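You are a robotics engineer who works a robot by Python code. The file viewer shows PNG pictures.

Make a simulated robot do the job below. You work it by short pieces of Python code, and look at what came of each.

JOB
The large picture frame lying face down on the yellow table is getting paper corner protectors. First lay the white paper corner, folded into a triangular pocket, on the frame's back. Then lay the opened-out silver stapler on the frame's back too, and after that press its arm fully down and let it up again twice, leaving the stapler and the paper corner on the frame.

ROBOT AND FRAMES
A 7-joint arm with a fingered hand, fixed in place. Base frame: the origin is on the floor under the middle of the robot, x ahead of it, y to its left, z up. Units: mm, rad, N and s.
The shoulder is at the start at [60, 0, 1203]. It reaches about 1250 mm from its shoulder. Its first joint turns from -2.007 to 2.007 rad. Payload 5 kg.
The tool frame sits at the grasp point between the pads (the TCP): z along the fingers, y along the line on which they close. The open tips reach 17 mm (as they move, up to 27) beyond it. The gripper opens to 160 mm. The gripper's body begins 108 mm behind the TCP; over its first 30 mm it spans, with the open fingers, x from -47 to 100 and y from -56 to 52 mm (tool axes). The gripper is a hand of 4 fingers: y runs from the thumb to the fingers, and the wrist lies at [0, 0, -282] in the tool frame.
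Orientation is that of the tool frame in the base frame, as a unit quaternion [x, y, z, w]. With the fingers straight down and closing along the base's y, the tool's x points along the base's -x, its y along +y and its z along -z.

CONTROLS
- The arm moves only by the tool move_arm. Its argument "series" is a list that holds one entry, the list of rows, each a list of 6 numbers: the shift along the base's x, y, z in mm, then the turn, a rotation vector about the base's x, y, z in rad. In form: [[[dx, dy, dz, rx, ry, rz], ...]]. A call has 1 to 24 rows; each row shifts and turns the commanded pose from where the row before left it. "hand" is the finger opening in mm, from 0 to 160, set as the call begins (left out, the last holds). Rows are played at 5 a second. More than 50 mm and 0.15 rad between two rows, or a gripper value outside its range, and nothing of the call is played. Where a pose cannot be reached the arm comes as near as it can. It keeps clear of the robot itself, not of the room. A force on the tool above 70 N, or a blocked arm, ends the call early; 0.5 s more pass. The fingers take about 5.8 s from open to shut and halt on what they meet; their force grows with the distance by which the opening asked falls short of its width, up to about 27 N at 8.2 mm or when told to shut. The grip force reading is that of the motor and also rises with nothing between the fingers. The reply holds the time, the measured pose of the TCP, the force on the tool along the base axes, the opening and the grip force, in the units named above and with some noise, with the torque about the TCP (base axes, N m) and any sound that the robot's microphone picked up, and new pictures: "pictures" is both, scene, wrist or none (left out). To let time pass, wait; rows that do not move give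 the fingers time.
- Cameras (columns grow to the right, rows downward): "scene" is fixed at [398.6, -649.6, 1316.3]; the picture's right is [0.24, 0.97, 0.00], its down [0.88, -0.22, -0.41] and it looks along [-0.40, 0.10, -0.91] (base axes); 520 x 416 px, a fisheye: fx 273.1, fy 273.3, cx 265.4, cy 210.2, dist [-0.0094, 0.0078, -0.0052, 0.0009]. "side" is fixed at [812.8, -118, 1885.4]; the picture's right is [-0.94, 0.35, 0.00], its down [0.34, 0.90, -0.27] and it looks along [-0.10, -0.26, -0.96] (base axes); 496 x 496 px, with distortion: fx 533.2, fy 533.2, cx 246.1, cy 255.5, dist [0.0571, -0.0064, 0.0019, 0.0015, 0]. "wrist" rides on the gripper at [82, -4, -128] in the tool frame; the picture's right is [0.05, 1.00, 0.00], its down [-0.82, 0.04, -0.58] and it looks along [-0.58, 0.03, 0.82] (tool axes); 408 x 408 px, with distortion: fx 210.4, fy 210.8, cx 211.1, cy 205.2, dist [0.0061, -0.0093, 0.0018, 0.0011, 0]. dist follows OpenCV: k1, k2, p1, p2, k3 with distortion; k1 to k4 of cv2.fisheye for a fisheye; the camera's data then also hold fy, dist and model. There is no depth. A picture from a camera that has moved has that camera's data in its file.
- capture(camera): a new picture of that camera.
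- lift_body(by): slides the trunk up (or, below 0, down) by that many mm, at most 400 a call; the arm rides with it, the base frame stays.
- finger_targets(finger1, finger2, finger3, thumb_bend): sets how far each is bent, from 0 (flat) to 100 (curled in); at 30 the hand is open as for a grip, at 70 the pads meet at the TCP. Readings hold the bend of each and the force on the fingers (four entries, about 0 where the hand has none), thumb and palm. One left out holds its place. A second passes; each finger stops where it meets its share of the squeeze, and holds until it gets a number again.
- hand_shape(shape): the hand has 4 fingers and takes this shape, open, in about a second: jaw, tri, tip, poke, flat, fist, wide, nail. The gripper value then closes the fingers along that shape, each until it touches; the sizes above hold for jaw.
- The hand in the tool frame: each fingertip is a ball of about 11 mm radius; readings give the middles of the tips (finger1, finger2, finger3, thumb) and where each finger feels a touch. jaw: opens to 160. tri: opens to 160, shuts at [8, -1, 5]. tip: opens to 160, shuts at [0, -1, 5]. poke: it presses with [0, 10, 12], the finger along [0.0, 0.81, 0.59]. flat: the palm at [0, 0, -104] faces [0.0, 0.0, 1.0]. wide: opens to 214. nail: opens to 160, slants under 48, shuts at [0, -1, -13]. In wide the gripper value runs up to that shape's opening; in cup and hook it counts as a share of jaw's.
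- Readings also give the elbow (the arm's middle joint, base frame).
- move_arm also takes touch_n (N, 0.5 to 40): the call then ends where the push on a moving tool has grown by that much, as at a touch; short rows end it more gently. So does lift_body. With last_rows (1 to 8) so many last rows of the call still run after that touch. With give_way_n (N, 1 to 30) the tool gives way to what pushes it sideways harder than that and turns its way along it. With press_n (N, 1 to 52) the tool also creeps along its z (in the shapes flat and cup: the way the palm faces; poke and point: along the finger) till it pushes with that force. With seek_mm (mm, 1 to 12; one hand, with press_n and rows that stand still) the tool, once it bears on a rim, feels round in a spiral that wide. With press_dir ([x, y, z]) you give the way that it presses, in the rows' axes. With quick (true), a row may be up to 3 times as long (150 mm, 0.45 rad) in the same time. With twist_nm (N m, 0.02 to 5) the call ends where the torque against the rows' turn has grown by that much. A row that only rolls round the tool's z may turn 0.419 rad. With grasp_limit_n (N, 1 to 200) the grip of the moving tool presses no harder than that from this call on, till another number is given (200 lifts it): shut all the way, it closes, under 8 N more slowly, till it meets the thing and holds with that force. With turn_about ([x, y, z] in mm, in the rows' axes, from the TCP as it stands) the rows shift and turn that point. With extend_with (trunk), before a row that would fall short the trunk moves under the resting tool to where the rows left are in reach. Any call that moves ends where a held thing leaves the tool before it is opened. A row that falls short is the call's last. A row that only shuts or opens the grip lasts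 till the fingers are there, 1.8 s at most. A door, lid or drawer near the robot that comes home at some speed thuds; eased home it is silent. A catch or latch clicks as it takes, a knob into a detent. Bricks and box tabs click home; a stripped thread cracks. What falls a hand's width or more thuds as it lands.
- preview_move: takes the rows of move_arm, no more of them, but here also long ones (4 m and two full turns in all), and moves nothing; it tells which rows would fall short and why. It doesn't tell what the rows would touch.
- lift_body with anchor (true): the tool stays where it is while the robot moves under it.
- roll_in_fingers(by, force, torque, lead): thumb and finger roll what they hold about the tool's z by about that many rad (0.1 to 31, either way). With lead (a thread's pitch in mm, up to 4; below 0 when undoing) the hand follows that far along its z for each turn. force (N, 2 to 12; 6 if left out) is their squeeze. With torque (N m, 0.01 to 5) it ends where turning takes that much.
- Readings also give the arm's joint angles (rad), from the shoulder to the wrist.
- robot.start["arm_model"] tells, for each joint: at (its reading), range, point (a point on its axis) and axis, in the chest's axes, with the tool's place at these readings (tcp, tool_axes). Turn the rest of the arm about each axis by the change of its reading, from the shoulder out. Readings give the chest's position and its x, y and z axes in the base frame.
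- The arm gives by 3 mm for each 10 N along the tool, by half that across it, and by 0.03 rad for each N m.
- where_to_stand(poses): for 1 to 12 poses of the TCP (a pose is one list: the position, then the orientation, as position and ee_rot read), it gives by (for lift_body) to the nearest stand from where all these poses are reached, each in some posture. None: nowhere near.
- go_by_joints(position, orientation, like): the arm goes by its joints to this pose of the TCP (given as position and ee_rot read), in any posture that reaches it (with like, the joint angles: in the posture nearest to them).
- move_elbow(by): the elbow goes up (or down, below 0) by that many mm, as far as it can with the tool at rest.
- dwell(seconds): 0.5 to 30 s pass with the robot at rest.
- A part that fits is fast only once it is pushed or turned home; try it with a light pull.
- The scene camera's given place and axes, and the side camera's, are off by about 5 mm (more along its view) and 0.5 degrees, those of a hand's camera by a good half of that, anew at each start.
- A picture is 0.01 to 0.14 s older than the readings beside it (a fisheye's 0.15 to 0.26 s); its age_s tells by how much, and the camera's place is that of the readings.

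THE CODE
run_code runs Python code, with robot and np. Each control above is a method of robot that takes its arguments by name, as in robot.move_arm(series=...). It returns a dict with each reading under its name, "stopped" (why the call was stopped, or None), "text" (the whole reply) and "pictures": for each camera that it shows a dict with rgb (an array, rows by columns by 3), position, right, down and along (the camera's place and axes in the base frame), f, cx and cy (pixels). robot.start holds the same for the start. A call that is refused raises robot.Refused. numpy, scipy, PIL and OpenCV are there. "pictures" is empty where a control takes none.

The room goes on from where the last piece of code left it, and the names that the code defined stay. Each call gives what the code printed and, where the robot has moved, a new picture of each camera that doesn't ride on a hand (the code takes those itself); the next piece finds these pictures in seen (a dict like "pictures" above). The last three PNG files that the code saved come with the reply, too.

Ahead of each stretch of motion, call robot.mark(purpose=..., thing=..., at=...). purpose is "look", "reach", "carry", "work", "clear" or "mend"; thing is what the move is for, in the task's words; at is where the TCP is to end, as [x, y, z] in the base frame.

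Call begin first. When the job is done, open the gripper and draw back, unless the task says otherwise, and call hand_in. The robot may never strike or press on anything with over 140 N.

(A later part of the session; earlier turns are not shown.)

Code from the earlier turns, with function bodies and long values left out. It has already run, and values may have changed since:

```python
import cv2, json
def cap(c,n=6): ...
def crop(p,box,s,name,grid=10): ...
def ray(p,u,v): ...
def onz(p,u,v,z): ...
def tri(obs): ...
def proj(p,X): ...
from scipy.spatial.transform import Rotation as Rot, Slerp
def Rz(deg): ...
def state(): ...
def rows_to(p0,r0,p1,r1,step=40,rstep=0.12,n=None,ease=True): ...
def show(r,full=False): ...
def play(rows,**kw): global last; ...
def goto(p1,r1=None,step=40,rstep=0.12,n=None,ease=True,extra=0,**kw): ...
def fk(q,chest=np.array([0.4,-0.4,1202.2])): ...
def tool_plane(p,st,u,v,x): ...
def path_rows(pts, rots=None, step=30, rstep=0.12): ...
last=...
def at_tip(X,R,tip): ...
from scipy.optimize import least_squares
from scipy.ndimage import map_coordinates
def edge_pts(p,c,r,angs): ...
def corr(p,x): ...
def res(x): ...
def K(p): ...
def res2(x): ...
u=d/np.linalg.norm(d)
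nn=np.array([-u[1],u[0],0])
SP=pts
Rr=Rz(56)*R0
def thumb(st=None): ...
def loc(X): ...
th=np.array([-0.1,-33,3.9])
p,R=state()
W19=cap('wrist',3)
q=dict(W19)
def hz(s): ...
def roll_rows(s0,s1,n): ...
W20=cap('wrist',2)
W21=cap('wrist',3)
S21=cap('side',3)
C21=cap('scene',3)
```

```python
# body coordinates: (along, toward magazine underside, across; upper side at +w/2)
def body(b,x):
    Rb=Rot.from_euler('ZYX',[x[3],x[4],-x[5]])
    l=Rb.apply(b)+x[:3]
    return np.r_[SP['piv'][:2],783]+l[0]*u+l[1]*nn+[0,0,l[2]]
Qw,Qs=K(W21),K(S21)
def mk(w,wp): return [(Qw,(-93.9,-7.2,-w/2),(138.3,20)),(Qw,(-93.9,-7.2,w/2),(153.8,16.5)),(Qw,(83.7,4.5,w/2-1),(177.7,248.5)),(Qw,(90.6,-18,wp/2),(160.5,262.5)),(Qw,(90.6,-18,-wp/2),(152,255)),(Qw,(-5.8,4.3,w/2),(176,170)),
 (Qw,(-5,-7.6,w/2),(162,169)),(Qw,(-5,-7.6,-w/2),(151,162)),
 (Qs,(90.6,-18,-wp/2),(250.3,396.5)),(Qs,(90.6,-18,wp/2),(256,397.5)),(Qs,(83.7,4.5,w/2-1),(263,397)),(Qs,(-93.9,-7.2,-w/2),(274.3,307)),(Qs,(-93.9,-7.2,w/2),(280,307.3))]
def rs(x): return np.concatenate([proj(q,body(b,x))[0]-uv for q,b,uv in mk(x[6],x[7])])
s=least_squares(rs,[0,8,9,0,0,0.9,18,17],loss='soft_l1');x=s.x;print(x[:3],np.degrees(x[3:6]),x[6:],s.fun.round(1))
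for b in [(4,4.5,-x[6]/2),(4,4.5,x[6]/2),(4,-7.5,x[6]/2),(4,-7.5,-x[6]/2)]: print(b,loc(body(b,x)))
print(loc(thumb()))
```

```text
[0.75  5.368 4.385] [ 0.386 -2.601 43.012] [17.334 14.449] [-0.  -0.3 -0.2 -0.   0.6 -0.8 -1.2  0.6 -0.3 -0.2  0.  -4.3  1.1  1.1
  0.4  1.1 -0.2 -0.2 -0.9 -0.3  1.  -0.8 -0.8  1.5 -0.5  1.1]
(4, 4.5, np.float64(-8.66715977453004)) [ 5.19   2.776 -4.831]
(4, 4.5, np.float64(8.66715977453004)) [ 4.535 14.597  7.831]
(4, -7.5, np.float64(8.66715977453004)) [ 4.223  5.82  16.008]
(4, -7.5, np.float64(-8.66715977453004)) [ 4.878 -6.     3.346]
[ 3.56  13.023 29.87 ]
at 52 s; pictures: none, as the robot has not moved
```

```python
show(play([[float(nn[0]*a),float(nn[1]*a),b,0,0,0] for a,b in [(2,0),(2,0),(2.5,0),(2.5,0),(2.5,0),(2,1),(1,3),(0,4)]]),True);print(loc(thumb()))
W22=cap('wrist',3);S22=cap('side',3);st22=last
crop(W22,(100,10,270,280),3.8,'a.png',10)
crop(S22,(225,295,325,415),8,'b.png',10)
```

```text
time_s: 53.4
position: [690.0, -168.4, 826.2]
ee_rot: [-0.471, 0.882, 0.0, -0.001]
contact_force: [-0.2, 0.1, 0.1]
wrist_torque: [0.02, 0.01, 0.01]
gripper_width: 40.4
grasp_force: 0.1
shape: jaw
bend: [60.0, 60.0, 60.0, 60.0]
finger forces: [0.0, 0.0, 0.0, 0.1, 0.0, 0.0]
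fingertips: [[29.8, 30.0, 6.7], [1.0, 29.8, 6.3], [-29.7, 30.4, 6.7], [0.7, -32.3, 3.6]]
joint angles: [0.628, 0.923, 0.487, 1.819, -0.737, 0.592, -2.225]
elbow: [415.0, -231.3, 1471.5]
joints allow a turn about the tool's z of: [6.283, -1.047]
trunk travel left (down, up): [-558.0, 432.0]
chest position: [0.4, -0.8, 1201.2]
chest axes: [[1.0, 0.0, -0.0001], [0.0, 1.0, 0.0001], [0.0001, -0.0001, 1.0]]
[ 3.773 27.578 39.571]
at 53 s; pictures: scene, side, a.png, b.png
```

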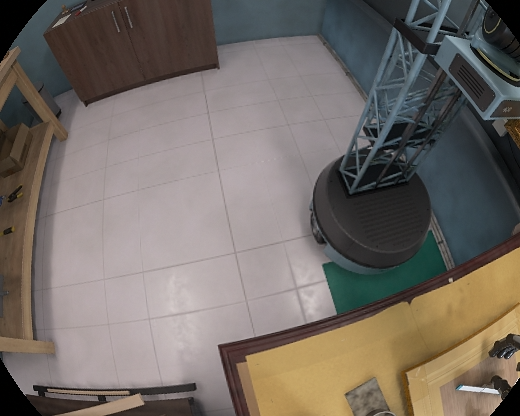

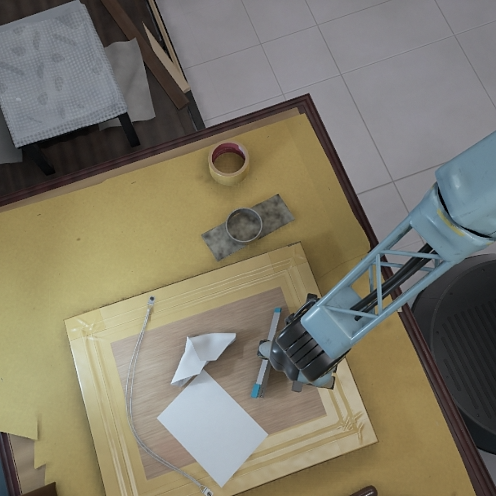

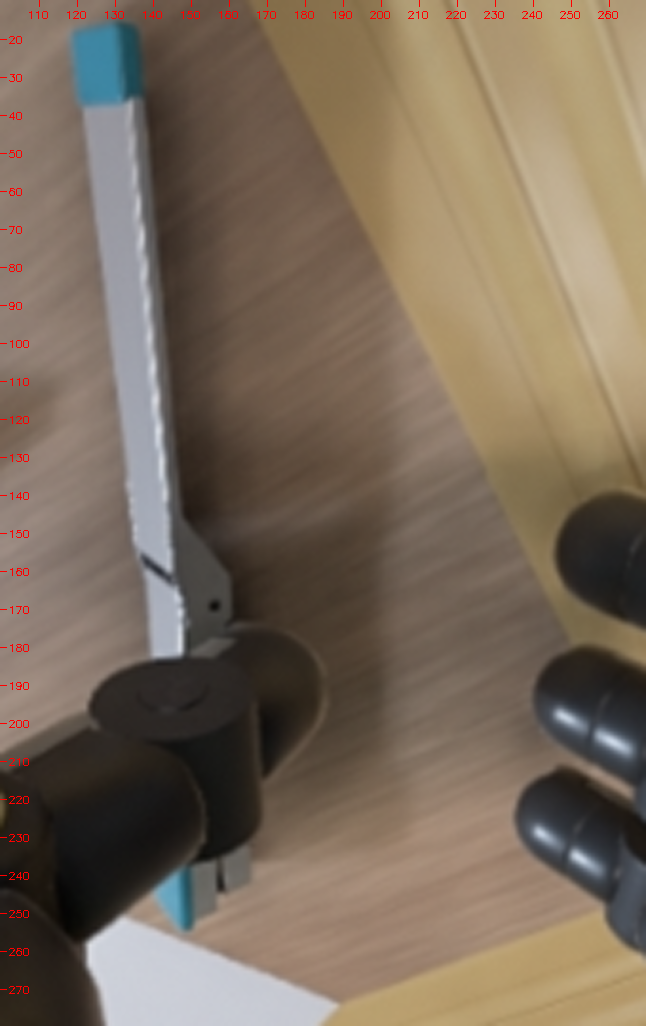

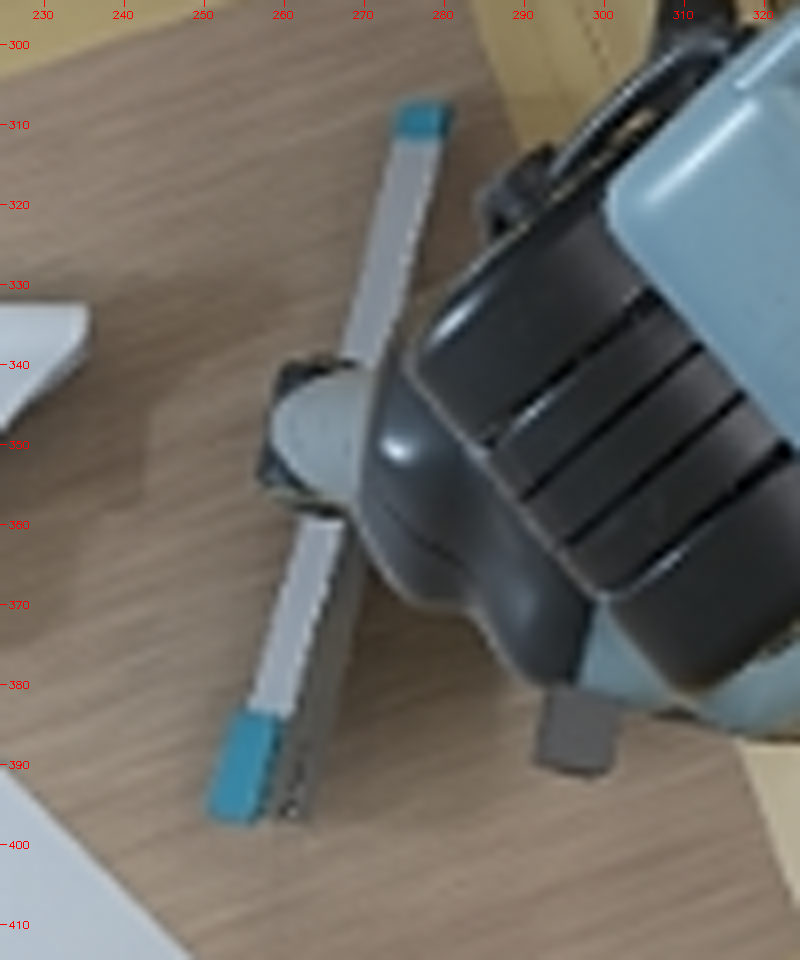

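```python
Qw2,Qs2=K(W22),K(S22)
for n,a,b in [('teal RL',(138.3,20),(118.3,18.5)),('teal RR',(153.8,16.5),(131.5,15.3)),('teal FL',(140,40),(120,37)),('teal FR',(154.3,39),(132.7,36.3)),('gap L',(151,161.5),(136.5,156.3)),('gap R',(162,169),(145.5,163)),('mag',(177.7,248.5),(165.7,242)),('pad',(160.5,262.5),(148.7,254.5))]:
    X,e=tri([(Qw,*a),(Qw2,*b)]);print(n,loc(X),e)
def mk(w,wp,wm): return [(Qw,(-93.9,-7.2,-w/2),(138.3,20)),(Qw,(-93.9,-7.2,w/2),(153.8,16.5)),(Qw,(87,4.5,wm/2),(177.7,248.5)),(Qw,(90.6,-18,wp/2),(160.5,262.5)),(Qw,(90.6,-18,-wp/2),(152,255)),
 (Qw,(-5,-7.6,w/2),(162,169)),(Qw,(-5,-7.6,-w/2),(151,161.5)),
 (Qw2,(-93.9,-7.2,-w/2),(118.3,18.5)),(Qw2,(-93.9,-7.2,w/2),(131.5,15.3)),(Qw2,(87,4.5,wm/2),(165.7,242)),(Qw2,(90.6,-18,wp/2),(148.7,254.5)),(Qw2,(0,0,w/2),(156,168.8)),(Qw2,(-5,-7.6,w/2),(145.5,163)),(Qw2,(-5,-7.6,-w/2),(136.5,156.3)),
 (Qs,(90.6,-18,-wp/2),(250.3,396.5)),(Qs,(90.6,-18,wp/2),(256,397.5)),(Qs,(87,4.5,wm/2),(263,397)),(Qs,(-93.9,-7.2,-w/2),(274.3,307)),(Qs,(-93.9,-7.2,w/2),(280,307.3))]
def rs(x): return np.r_[np.concatenate([proj(q,body(b,x))[0]-uv for q,b,uv in mk(*x[6:9])]),(loc(body((-4,4.5,-x[6]/2),x))[2])*2]
s=least_squares(rs,[0,8,9,0,0,0.9,18,17,14],loss='soft_l1');x=s.x;print(x[:3],np.degrees(x[3:6]),x[6:],s.fun.round(1))
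for b in [(4,4.5,-x[6]/2),(4,4.5,x[6]/2),(4,-7.5,x[6]/2),(4,-7.5,-x[6]/2),(87,4.5,-x[8]/2),(-93,-1,-x[6]/2),(88,-8,-x[6]/2)]: print(b,loc(body(b,x)))
```

```text
teal RL [-91.983  -6.237  -0.7  ] [0.7, 0.7]
teal RR [-92.865   5.343  10.522] [0.8, 0.8]
teal FL [-82.617  -5.55    2.53 ] [0.6, 0.6]
teal FR [-83.212   4.682  10.147] [0.7, 0.7]
gap L [  3.711 -11.659 -15.446] [0.8, 0.8]
gap R [-0.314  2.589  6.498] [0.8, 0.8]
mag [107.174  10.581  -8.921] [0.5, 0.5]
pad [111.75   -6.123   7.856] [0.0, 0.0]
[1.206 5.791 5.405] [ 0.168 -1.457 45.517] [15.228 15.01  13.226] [ 0.6 -0.5  0.   1.   0.3  0.6  0.   1.  -0.   0.   1.4  2.2  1.2  3.3
 -0.5 -3.7 -1.  -2.7 -0.6 -0.9 -1.5  0.2 -0.8 -2.4  0.9 -0.1 -0.1  0.8
 -0.1  0.1 -0.4  0.2  0.3  1.2 -0.   1.4 -0.3  1.3 -6.5]
(4, 4.5, np.float64(-7.614246130615744)) [ 5.428  3.524 -3.037]
(4, 4.5, np.float64(7.614246130615744)) [ 5.125 14.388  7.631]
(4, -7.5, np.float64(7.614246130615744)) [ 4.932  5.979 16.189]
(4, -7.5, np.float64(-7.614246130615744)) [ 5.235 -4.885  5.522]
(87, 4.5, np.float64(-6.612847689397945)) [88.381  4.482 -0.225]
(-93, -1, np.float64(-7.614246130615744)) [-91.628  -0.615  -1.58 ]
(88, -8, np.float64(-7.614246130615744)) [89.2   -4.989  8.014]
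at 53 s; pictures: none, as the robot has not moved
```

```python
def W_(l): return np.r_[SP['piv'][:2],783]+l[0]*u+l[1]*nn+np.array([0,0,l[2]])
def lrows(ls):
    P=np.array([thumb()]+[W_(l) for l in ls]);return np.c_[np.diff(P,axis=0),np.zeros((len(ls),3))].tolist()
robot.mark(purpose='work',thing='opened-out silver stapler',at=list(at_tip(W_((8,18,27)),Rr,th)))
show(play(lrows([(5,19,40),(6,8,40),(7,-2,38),(8,-7,33),(8,-7,28.5),(8,-5,27)]+[(8,n_,27) for n_ in (-2,1,4,7,10,13,16)])),True);print(loc(thumb()))
W23=cap('wrist',3);S23=cap('side',3);st23=last
crop(W23,(100,10,270,280),3.8,'a.png',10)
crop(S23,(225,295,325,415),8,'b.png',10)
```

```text
time_s: 56.3
position: [699.7, -172.2, 815.2]
ee_rot: [-0.471, 0.882, 0.0, 0.0]
contact_force: [0.7, 0.0, 0.9]
wrist_torque: [-0.03, -0.05, 0.01]
gripper_width: 38.2
grasp_force: 0.1
shape: jaw
bend: [60.0, 60.0, 60.0, 61.0]
finger forces: [0.0, 0.0, 0.0, 0.0, 1.0, 0.1]
fingertips: [[29.8, 30.0, 6.7], [1.0, 29.8, 6.3], [-29.7, 30.4, 6.7], [-0.2, -32.9, 5.4]]
touch: [-, -, -, [-5.2, -34.7, 19.0]]
joint angles: [0.621, 0.955, 0.48, 1.78, -0.74, 0.597, -2.232]
elbow: [422.8, -233.0, 1458.1]
joints allow a turn about the tool's z of: [6.283, -1.047]
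trunk travel left (down, up): [-558.0, 432.0]
chest position: [0.2, -0.6, 1201.2]
chest axes: [[1.0, 0.0, 0.0001], [0.0, 1.0, 0.0], [-0.0001, 0.0, 1.0]]
[ 7.078 16.848 26.8  ]
at 57 s; pictures: scene, side, a.png, b.png
```

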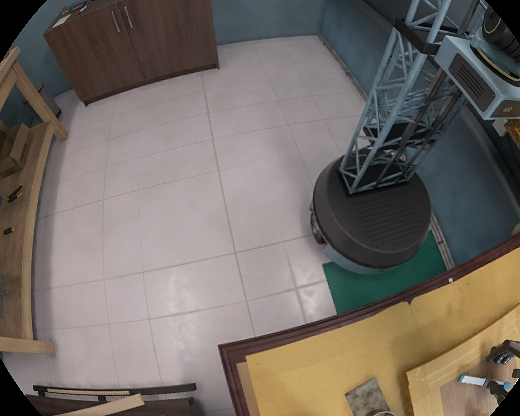

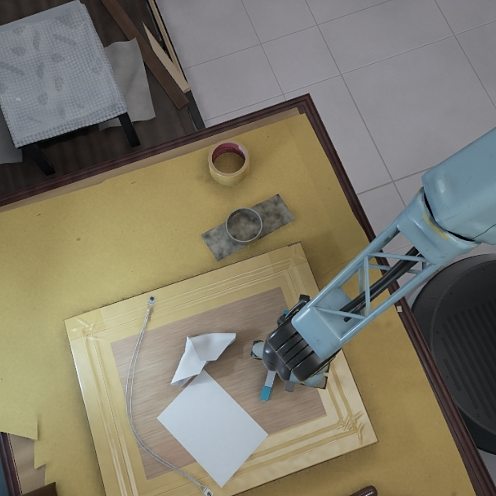

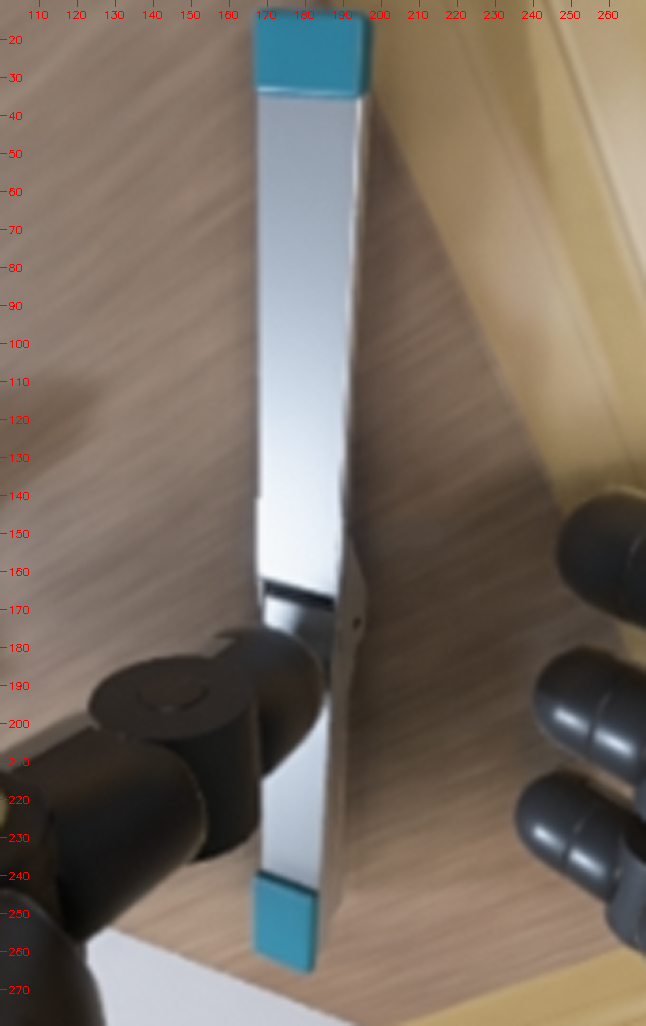

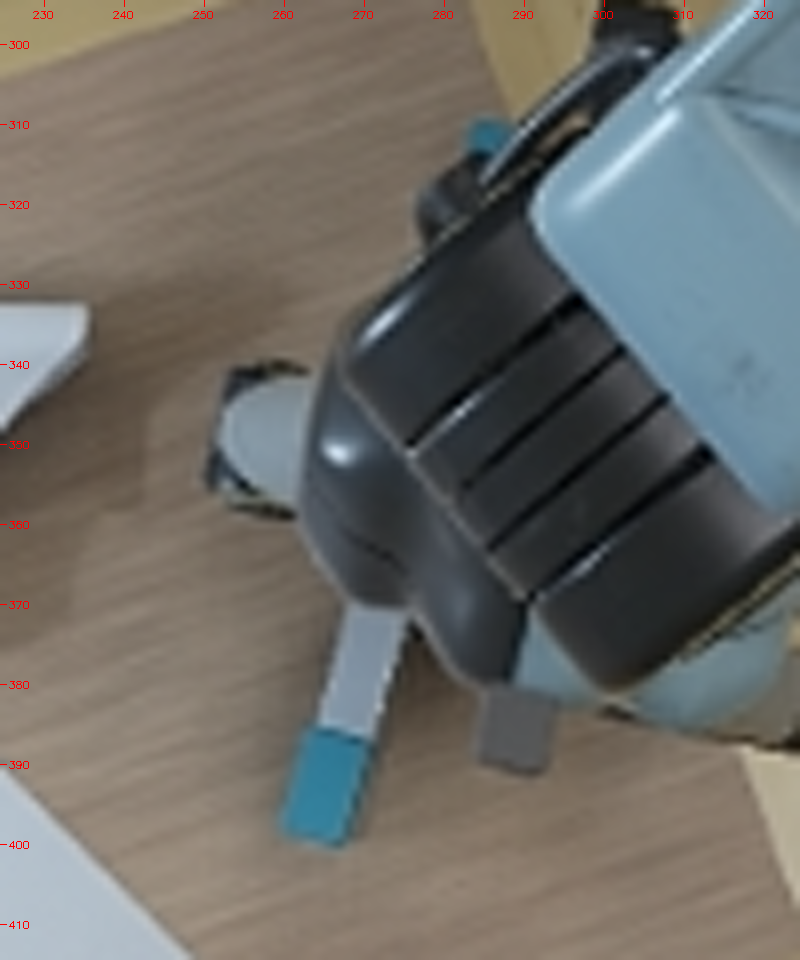

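```python
robot.mark(purpose='reach',thing="stapler's arm",at=list(at_tip(W_((78,24,40)),Rr,th)))
show(play(lrows([(7,16.8,30),(7,16.8,36),(9,16,42),(12,15,46)])),False);print(loc(thumb()))
W24=cap('wrist',4);S24=cap('side',4);st24=last
crop(W24,(140,0,240,270),3.8,'a.png',10)
crop(W24,(150,205,210,265),16,'c.png',5)
crop(S24,(245,365,290,410),20,'b.png',5)
```

```text
{'time_s': 57.7, 'position': [704.3, -169.7, 833.9], 'ee_rot': [-0.471, 0.882, 0.0, -0.001], 'contact_force': [0.8, 0.0, -0.3], 'wrist_torque': [-0.01, 0.01, 0.02], 'gripper_width': 40.3, 'grasp_force': 0.1, 'finger forces': [0.1, 0.0, 0.0, 0.0, 0.0, 0.1], 'fingertips': [[29.8, 30.0, 6.7], [1.0, 29.8, 6.3], [-29.7, 30.4, 6.7], [-0.4, -33.1, 3.9]], 'joint angles': [0.628, 0.932, 0.504, 1.775, -0.719, 0.63, -2.244], 'stopped': None}
[11.946 14.293 46.968]
at 58 s; pictures: scene, side, a.png, c.png, b.png
```

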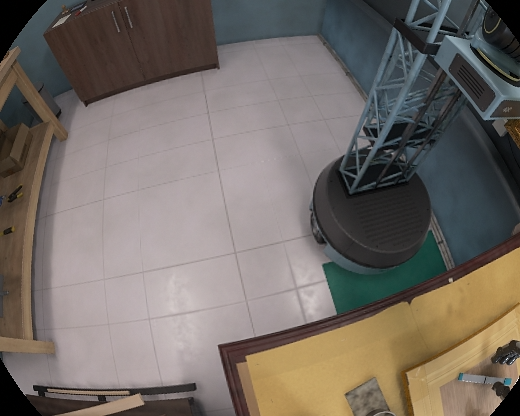

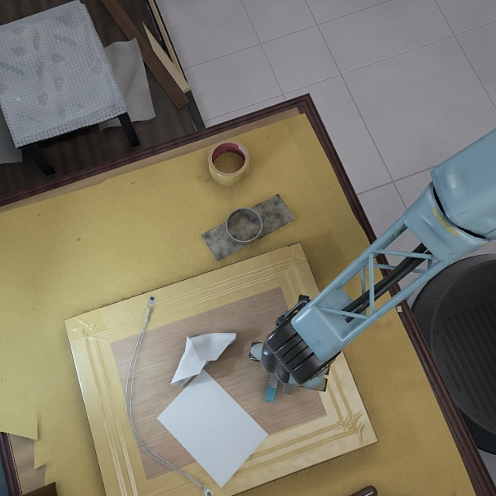

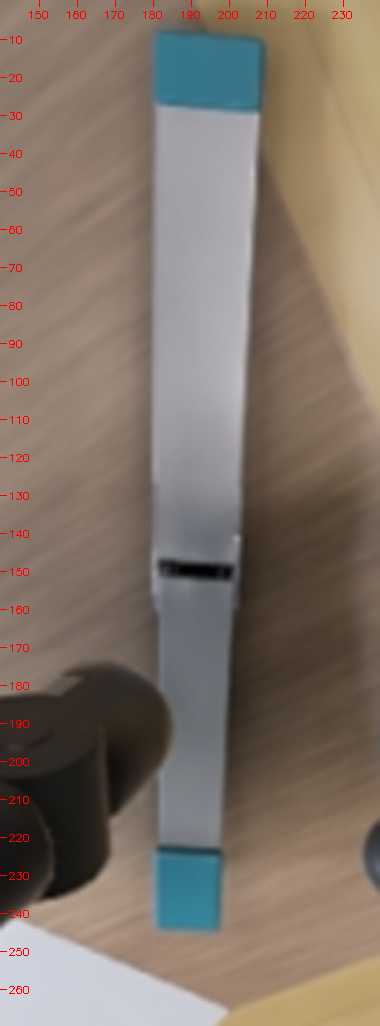

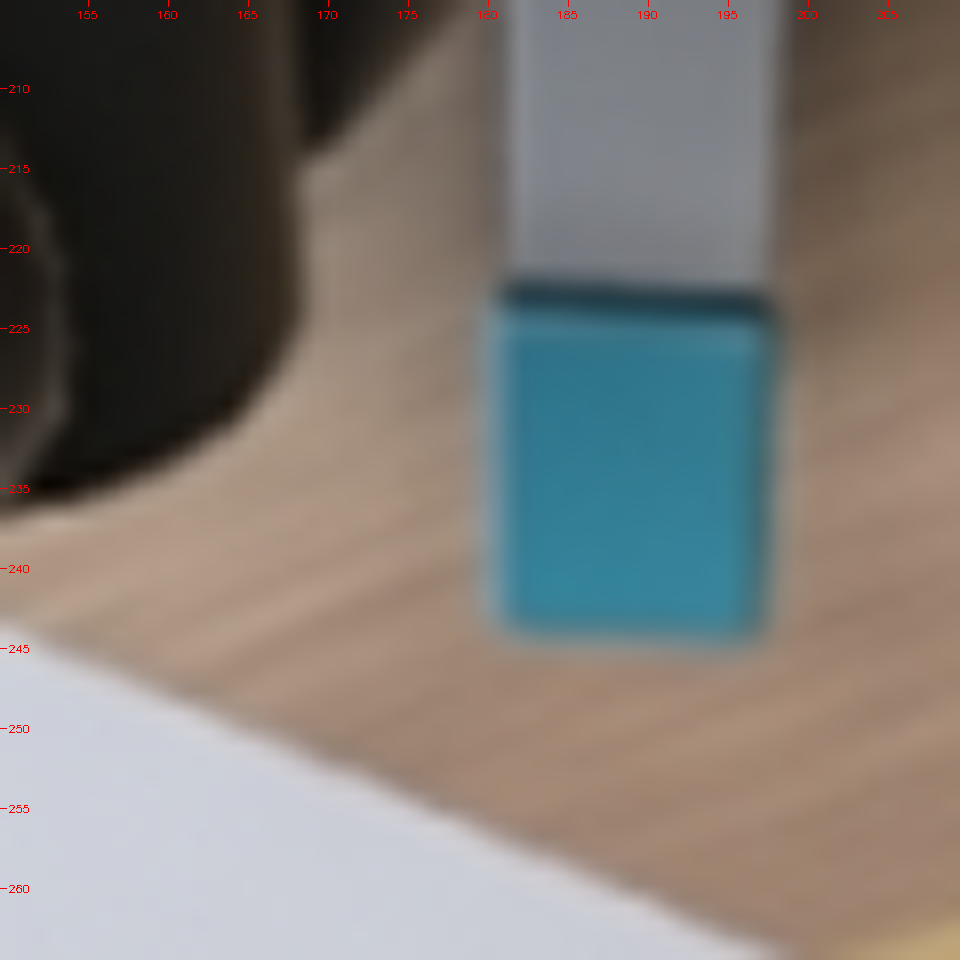

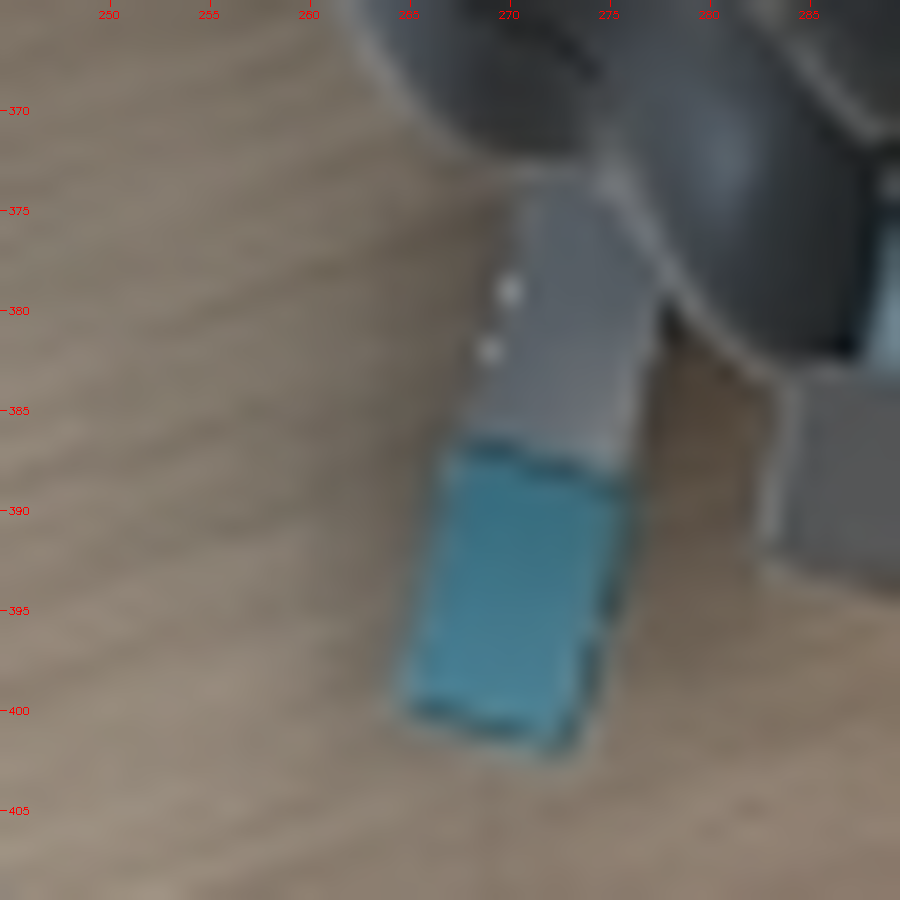

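```python
Q=K(W24)
X,e=tri([(Q,189.1,234.5),(K(S24),270.2,394.3)]);print(X,loc(X),e)
for z in (802,804,806):
    print(z,[loc(onz(Q,a,b,z)) for a,b in [(189.1,234.5),(180.5,224),(198,224.8),(180.5,244.3),(197.6,245)]])
print('gap',loc(onz(Q,191,149.5,795)),'tail',loc(onz(Q,194.3,18,790)))
PAD=loc(onz(Q,189.1,234.5,805))
lt=np.array([PAD[0]-2,PAD[1]+1.8,42])
robot.mark(purpose='reach',thing="stapler's arm",at=list(at_tip(W_(lt),Rr,th)))
l0=loc(thumb())
ls=[(l0[0]+(lt[0]-l0[0])*f,l0[1]+(lt[1]-l0[1])*f,z) for f,z in [(.12,47.5),(.35,48),(.62,48),(.85,47),(1,45),(1,42)]]
show(play(lrows(ls)));print(loc(thumb()),lt)
W25=cap('wrist',3);st25=last
crop(W25,(100,60,260,250),5,'a.png',10)
```

```text
[ 760.452 -126.879  806.123] [78.21  25.537 23.123] [0.5, 0.5]
802 [array([82.17 , 25.664, 19.   ]), array([68.611, 17.065, 19.   ]), array([68.517, 34.408, 19.   ]), array([96.959, 16.589, 19.   ]), array([96.823, 34.849, 19.   ])]
804 [array([80.28, 25.82, 21.  ]), array([66.891, 17.328, 21.   ]), array([66.798, 34.454, 21.   ]), array([94.884, 16.859, 21.   ]), array([94.75, 34.89, 21.  ])]
806 [array([78.391, 25.976, 23.   ]), array([65.172, 17.592, 23.   ]), array([65.08, 34.5 , 23.  ]), array([92.809, 17.128, 23.   ]), array([92.676, 34.93 , 23.   ])]
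gap [-5.64  26.038 12.   ] tail [-87.572  26.591   7.   ]
{'time_s': 59.4, 'position': [732.8, -107.3, 829.2], 'ee_rot': [-0.471, 0.882, 0.0, -0.001], 'contact_force': [0.8, 0.3, -0.9], 'wrist_torque': [-0.01, 0.02, 0.01], 'gripper_width': 40.3, 'grasp_force': 0.1, 'finger forces': [0.0, 0.1, 0.0, 0.1, 0.1, 0.0], 'fingertips': [[29.8, 30.0, 6.7], [1.0, 29.8, 6.3], [-29.7, 30.4, 6.7], [-0.4, -33.1, 3.9]], 'joint angles': [0.522, 0.955, 0.499, 1.735, -0.712, 0.644, -2.164], 'stopped': None}
[79.482 26.329 42.268] [77.336 27.698 42.   ]
at 59 s; pictures: scene, side, a.png
```

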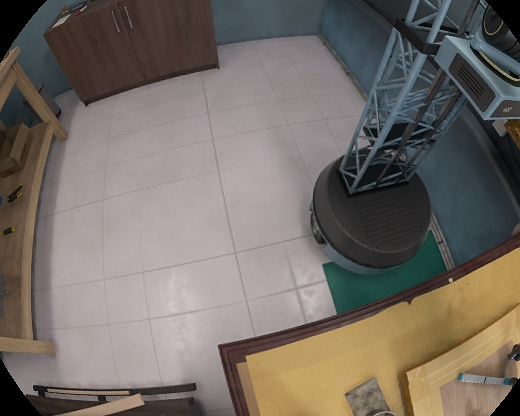

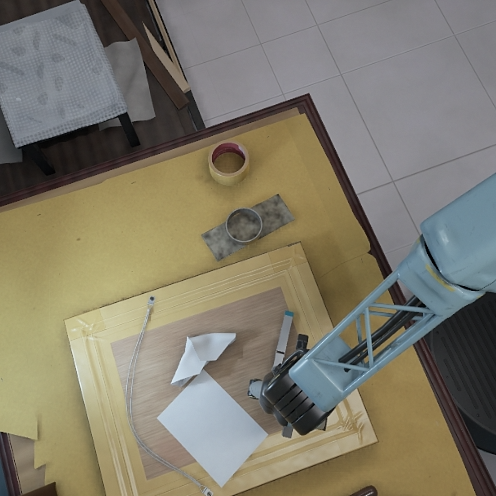

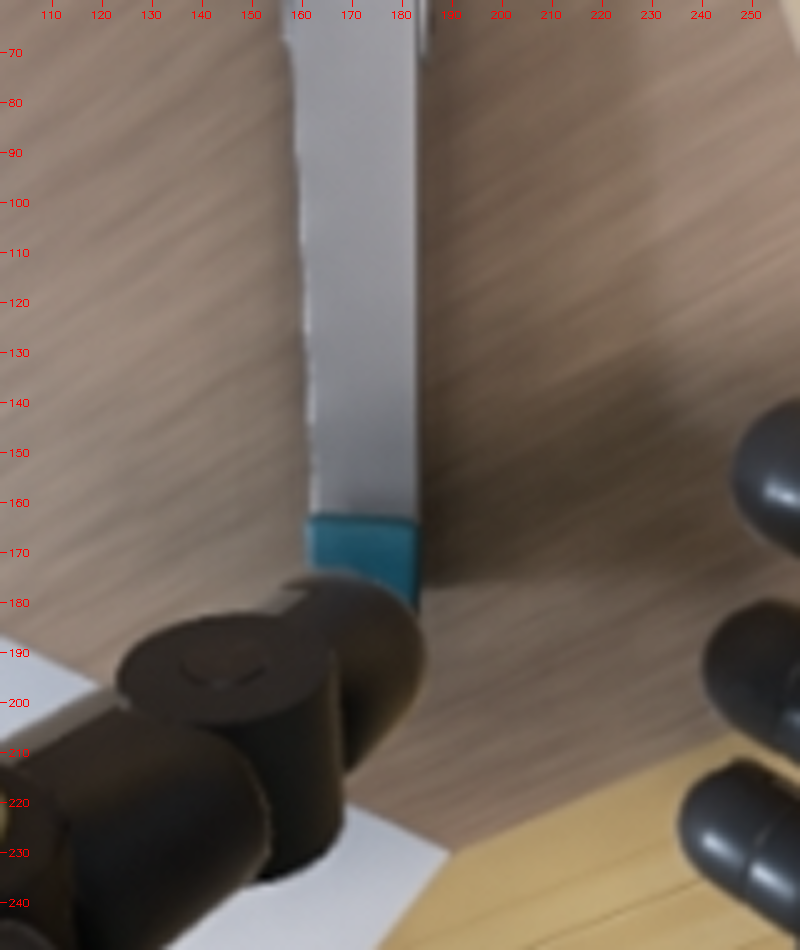

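```python
print(loc(onz(K(W25),172,164,803.5)))
robot.mark(purpose='work',thing="stapler's arm",at=list(at_tip(W_((77,28,27)),Rr,th)))
log=[]
def rec():
    l=loc(thumb());log.append((l,last['finger forces'][4],last['contact_force']))
    print(l,'thumbF',last['finger forces'],'F',last['contact_force'],'tip',last['fingertips'][3],last.get('touch'),last['position'],(last['stopped'] or '')[:20],[s for s in last['text'].split('\n') if 'sound' in s or 'heard' in s])
def lrow(a,b,c): return [float(v) for v in a*u+b*nn+np.array([0,0,c])]+[0,0,0]
play([lrow(-1,0.5,-1.5)]*2+[lrow(0,0,-1.5)]*6,touch_n=6);rec()
W26=cap('wrist',3);st26=last
crop(W26,(100,0,260,250),4,'a.png',10)
print(last['text'])
```

```text
[64.783 26.38  20.5  ]
[76.508 27.442 33.844] thumbF [0.0, 0.0, 0.1, 0.0, 3.5, 0.0] F [0.5, 0.7, 4.2] tip [-0.1, -32.3, 5.2] [None, None, None, [-7.9, -35.4, 18.9]] [731.0, -109.3, 821.9] stopped in row 8: th []
time_s: 61.6
position: [731.0, -109.3, 821.9]
ee_rot: [-0.471, 0.882, -0.002, 0.001]
contact_force: [0.5, 0.7, 4.2]
wrist_torque: [-0.06, -0.14, -0.01]
gripper_width: 38.3
grasp_force: 0.0
shape: jaw
bend: [60.0, 60.0, 60.0, 61.0]
finger forces: [0.0, 0.0, 0.1, 0.0, 3.5, 0.0]
fingertips: [[29.8, 30.0, 6.7], [1.0, 29.8, 6.3], [-29.7, 30.4, 6.7], [-0.1, -32.3, 5.2]]
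touch: [-, -, -, [-7.9, -35.4, 18.9]]
joint angles: [0.518, 0.96, 0.489, 1.742, -0.723, 0.625, -2.155]
elbow: [443.4, -194.1, 1457.2]
joints allow a turn about the tool's z of: [6.283, -1.047]
trunk travel left (down, up): [-558.0, 432.0]
chest position: [0.2, -0.6, 1201.2]
chest axes: [[1.0, 0.0, 0.0001], [0.0, 1.0, 0.0], [-0.0001, 0.0, 1.0]]
stopped in row 8: the force on the tool changed by as much as was asked; the commanded pose now lies on the row's line, as far along as the tool got
at 62 s; pictures: scene, side, a.png
```

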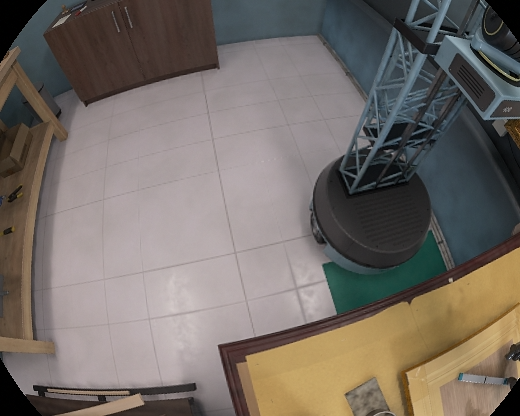

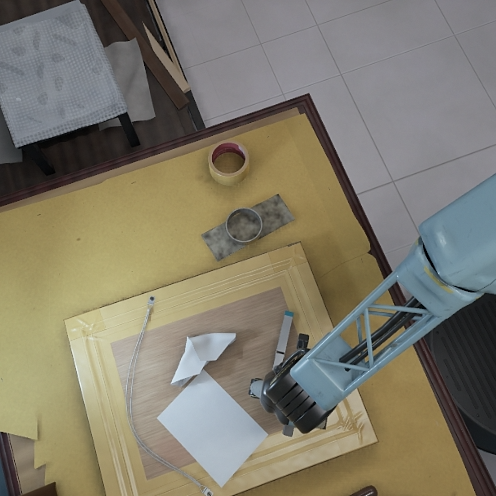

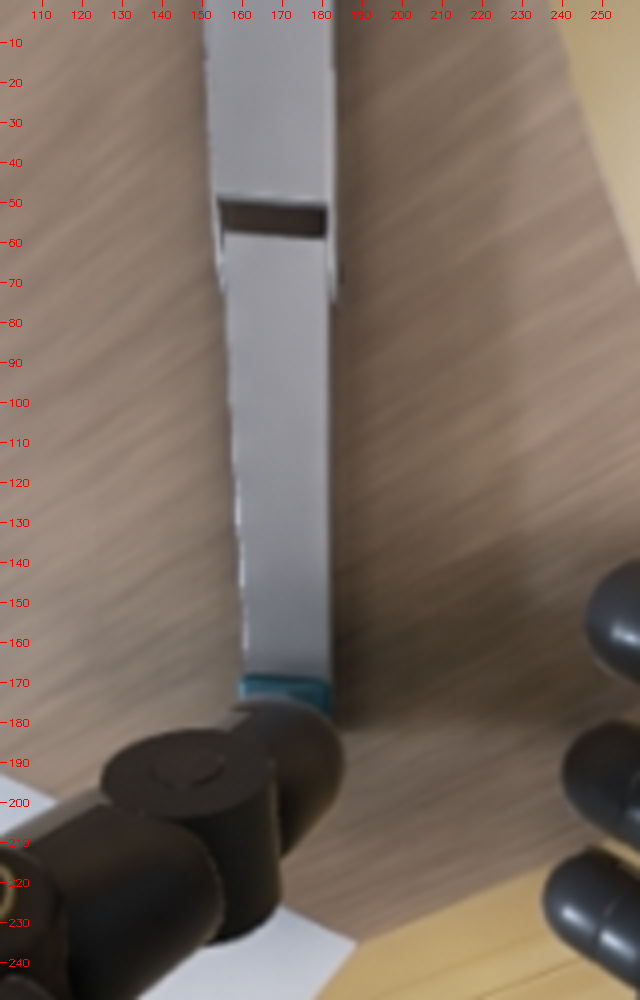

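```python
def padh():
    Wp=cap('wrist',1);im=Wp['rgb'].astype(float)
    c=proj(K(Wp),W_((64.8,26.2,18)))[0];col=int(round(c[0]))+4
    s=im[:,col-2:col+3,0].mean(1);a=int(c[1])-14
    g=np.gradient(s[a:a+24]);k=np.argmin(g);k=min(max(k,1),22);v=a+k+0.5*(g[k-1]-g[k+1])/(g[k-1]-2*g[k]+g[k+1])
    o,d=ray(K(Wp),col,v);t=(64.8-loc(o)[0])/(d@u)
    return Wp,round(float(loc(o+t*d)[2]),1)
print('pad h',padh()[1])
for i in range(3):
    play([lrow(0,0,-1.5)]*3,touch_n=16);rec();Wp,h=padh();print('pad h',h)
    if last['contact_force'][2]>16 or abs(loc(thumb())[1]-27.5)>3: break
crop(Wp,(100,0,260,250),4,'a.png',10)
```

```text
pad h 16.6
[75.727 28.034 32.529] thumbF [0.0, 0.0, 0.1, 0.0, 10.6, 0.1] F [1.4, 1.3, 10.3] tip [-0.1, -33.2, 4.5] [None, None, None, [-7.8, -37.3, 18.3]] [729.3, -109.1, 819.7]  []
pad h 18.6
[76.31  26.726 33.947] thumbF [0.0, 0.1, 0.0, 0.0, 15.3, 0.1] F [-0.7, -1.4, 16.2] tip [-0.3, -32.0, 2.4] [None, None, None, [-7.7, -35.9, 17.9]] [731.6, -110.2, 818.8]  []
pad h 19.7
at 63 s; pictures: scene, side, a.png
```

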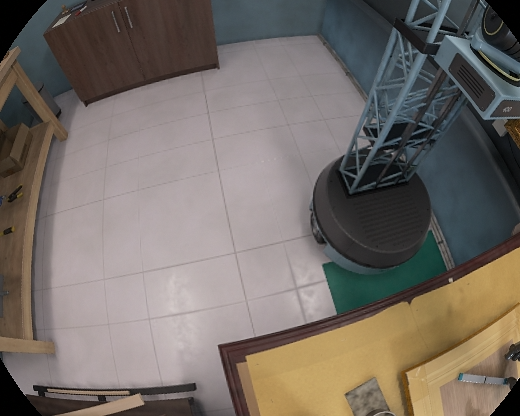

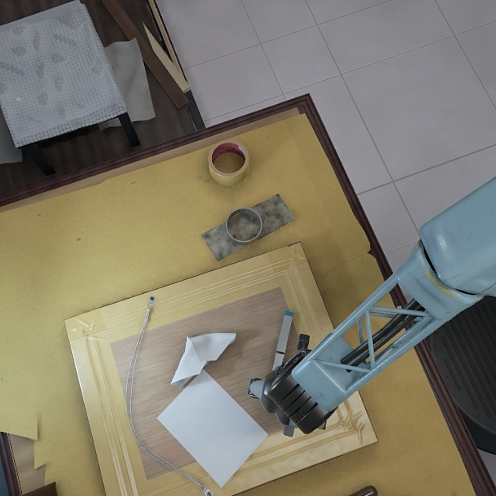

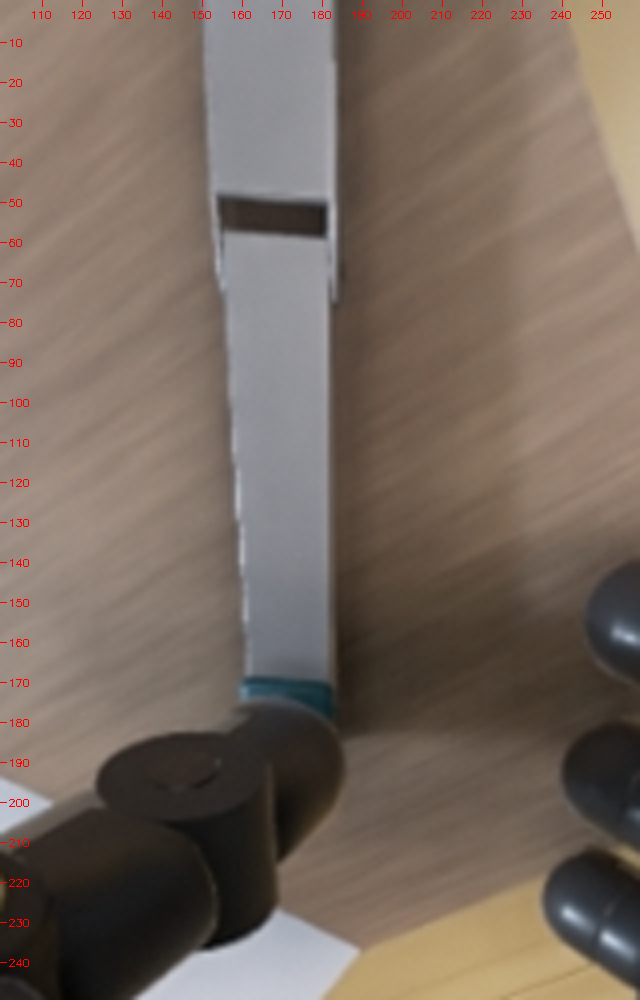

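```python
def hp(p):
    g=np.log(p['rgb'].astype(np.float32).mean(2)+5);return cv2.GaussianBlur(g,(0,0),1.2)-cv2.GaussianBlur(g,(0,0),6)
ref=K(W25);m=np.zeros((408,408),bool)
m[8:125,200:400]=1;m[8:170,8:140]=1;m[125:330,195:228]=1;m[262:330,150:228]=1
H0=hp(ref);gy,gx=np.gradient(H0);mag=np.hypot(gx,gy)*m
vs,us=np.where(mag>np.percentile(mag[m],88))
XB=np.array([onz(ref,a,b,783) for a,b in zip(us,vs)])
rim=(XB[:,0]<650)|(XB[:,1]>-40)
XB[rim]=[onz(ref,a,b,787) for a,b in zip(us[rim],vs[rim])]
ok=(XB[:,0]>595)&(XB[:,1]<20);XB=XB[ok];I0=H0[vs,us][ok]
def align(Wp):
    q=K(Wp);H=hp(q)
    def f(x):
        uv=proj(corr(q,x*[1,1,1,.005,.005,.005]),XB);return map_coordinates(H,[uv[:,1],uv[:,0]],order=1).astype(float)-I0
    x=np.zeros(6)
    for it in range(25):
        r=f(x);J=np.stack([(f(x+e*.15)-f(x-e*.15))/.3 for e in np.eye(6)],1);w=1/np.sqrt(1+(r/0.02)**2)
        dx=np.linalg.lstsq(J*w[:,None],-r*w,rcond=None)[0];x+=dx
        if abs(dx).max()<0.01:break
    return corr(q,x*[1,1,1,.005,.005,.005]),x
def edge(q,l,ch=0,rng=9):
    c=proj(q,W_(l))[0];col=int(round(c[0]));s=q['rgb'][:,col-2:col+3,ch].astype(float).mean(1);a=int(c[1])-rng
    g=np.gradient(s)[a:a+2*rng];k=int(np.argmin(g[1:-1]))+1
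    return col,a+k+0.5*(g[k-1]-g[k+1])/(g[k-1]-2*g[k]+g[k+1])
def armh(Wp,base=None):
    q,x=align(Wp)
    g=loc(onz(q,*edge(q,(-7.5,26,12)),795))
    e=edge(q,(64.5,29,18));o,d=ray(q,*e)
    if base is None: return loc(onz(q,*e,801.5))[0]-g[0],g
    t=(g[0]+base-loc(o)[0])/(d@u)
    return 'pad rear edge drop %.2f'%(18.5-loc(o+t*d)[2]),g,'cam z',round(q['position'][2],1),x
BASE,g0=armh(W25);print(BASE,g0,ref['position'])
print(armh(W26,BASE))
W27=cap('wrist',4);print(armh(W27,BASE))
```

```text
72.95564705429693 [-8.6   26.233 12.   ] [ 691.608 -180.259  954.834]
('pad rear edge drop 0.27', array([-8.361, 26.337, 12.   ]), 'cam z', np.float64(947.9), array([-0.206,  0.464,  0.71 , -0.023, -0.233,  0.196]))
('pad rear edge drop 1.41', array([-8.066, 26.301, 12.   ]), 'cam z', np.float64(944.5), array([ 2.145, -1.098,  0.508, -0.051, -0.337, -0.137]))
at 63 s; pictures: none, as the robot has not moved
```

```python
for i in range(2):
    play([lrow(0,0,-1.5)]*3,touch_n=16);rec();Wp=cap('wrist',3);print(armh(Wp,BASE))
    if abs(loc(thumb())[1]-27.5)>3: break
crop(Wp,(100,0,260,250),4,'a.png',10)
```

```text
[77.572 27.762 32.751] thumbF [0.0, 0.1, 0.1, 0.0, 22.8, 0.1] F [-1.7, -1.8, 22.1] tip [-0.3, -32.0, 2.4] [None, None, None, [-8.0, -35.0, 17.4]] [731.5, -108.5, 817.4]  []
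('pad rear edge drop 1.72', array([-7.975, 26.048, 12.   ]), 'cam z', np.float64(942.8), array([ 1.037, -0.181, -0.076, -0.18 , -0.32 ,  0.14 ]))
[78.733 26.142 27.996] thumbF [0.0, 0.0, 0.1, 0.0, 28.3, 0.1] F [-1.7, 1.5, 28.6] tip [-0.5, -32.4, 4.5] [None, None, None, [-1.7, -34.6, 17.7]] [732.9, -108.5, 814.5]  []
('pad rear edge drop 3.45', array([-7.774, 26.02 , 12.   ]), 'cam z', np.float64(940.3), array([ 1.238, -0.139,  0.564, -0.051, -0.077,  0.37 ]))
at 65 s; pictures: scene, side, a.png
```

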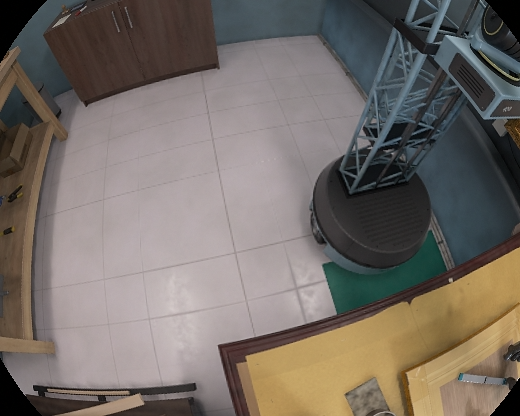

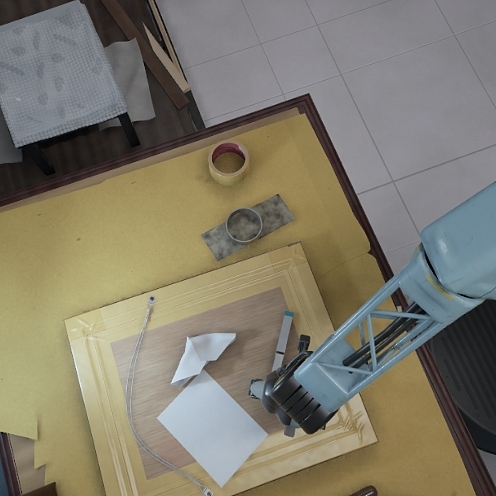

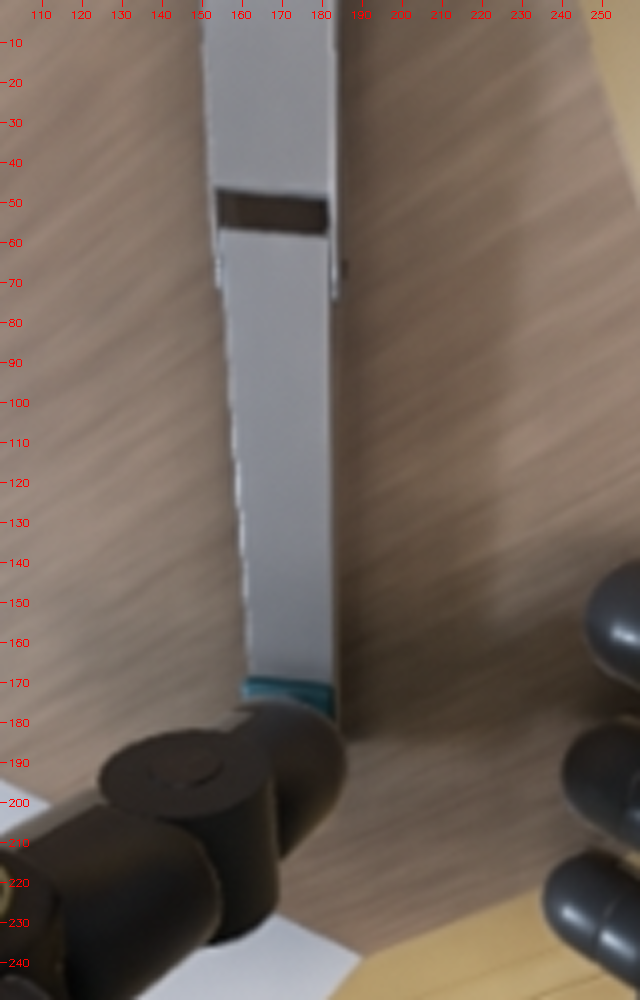

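```python
for i in range(2):
    play([lrow(0,0,-1.5)]*3,touch_n=16);rec();Wp=cap('wrist',3);print(armh(Wp,BASE))
    if abs(loc(thumb())[1]-27.5)>3: break
crop(Wp,(100,0,260,250),4,'a.png',10)
crop(cap('scene',3),(440,340,520,416),10,'c.png',10)
```

```text
[79.393 27.214 26.762] thumbF [0.0, 0.0, 0.0, 0.0, 33.5, 0.0] F [-1.5, 1.6, 33.5] tip [-0.5, -32.3, 3.5] [None, None, None, [1.7, -35.0, 17.2]] [732.5, -107.4, 812.1]  []
('pad rear edge drop 3.73', array([-7.978, 26.055, 12.   ]), 'cam z', np.float64(939.0), array([-0.845,  0.376,  0.618,  0.325,  0.462,  0.209]))
[78.116 27.272 26.793] thumbF [0.0, 0.0, 0.0, 0.0, 42.3, 0.0] F [-3.2, 1.7, 42.0] tip [0.3, -30.8, 4.2] [None, None, None, [2.6, -34.7, 18.1]] [733.4, -108.5, 812.5]  []
('pad rear edge drop 3.84', array([-7.916, 25.831, 12.   ]), 'cam z', np.float64(938.7), array([ 1.314, -0.039,  0.618, -0.012,  0.26 ,  0.159]))
at 67 s; pictures: scene, side, a.png, c.png
```

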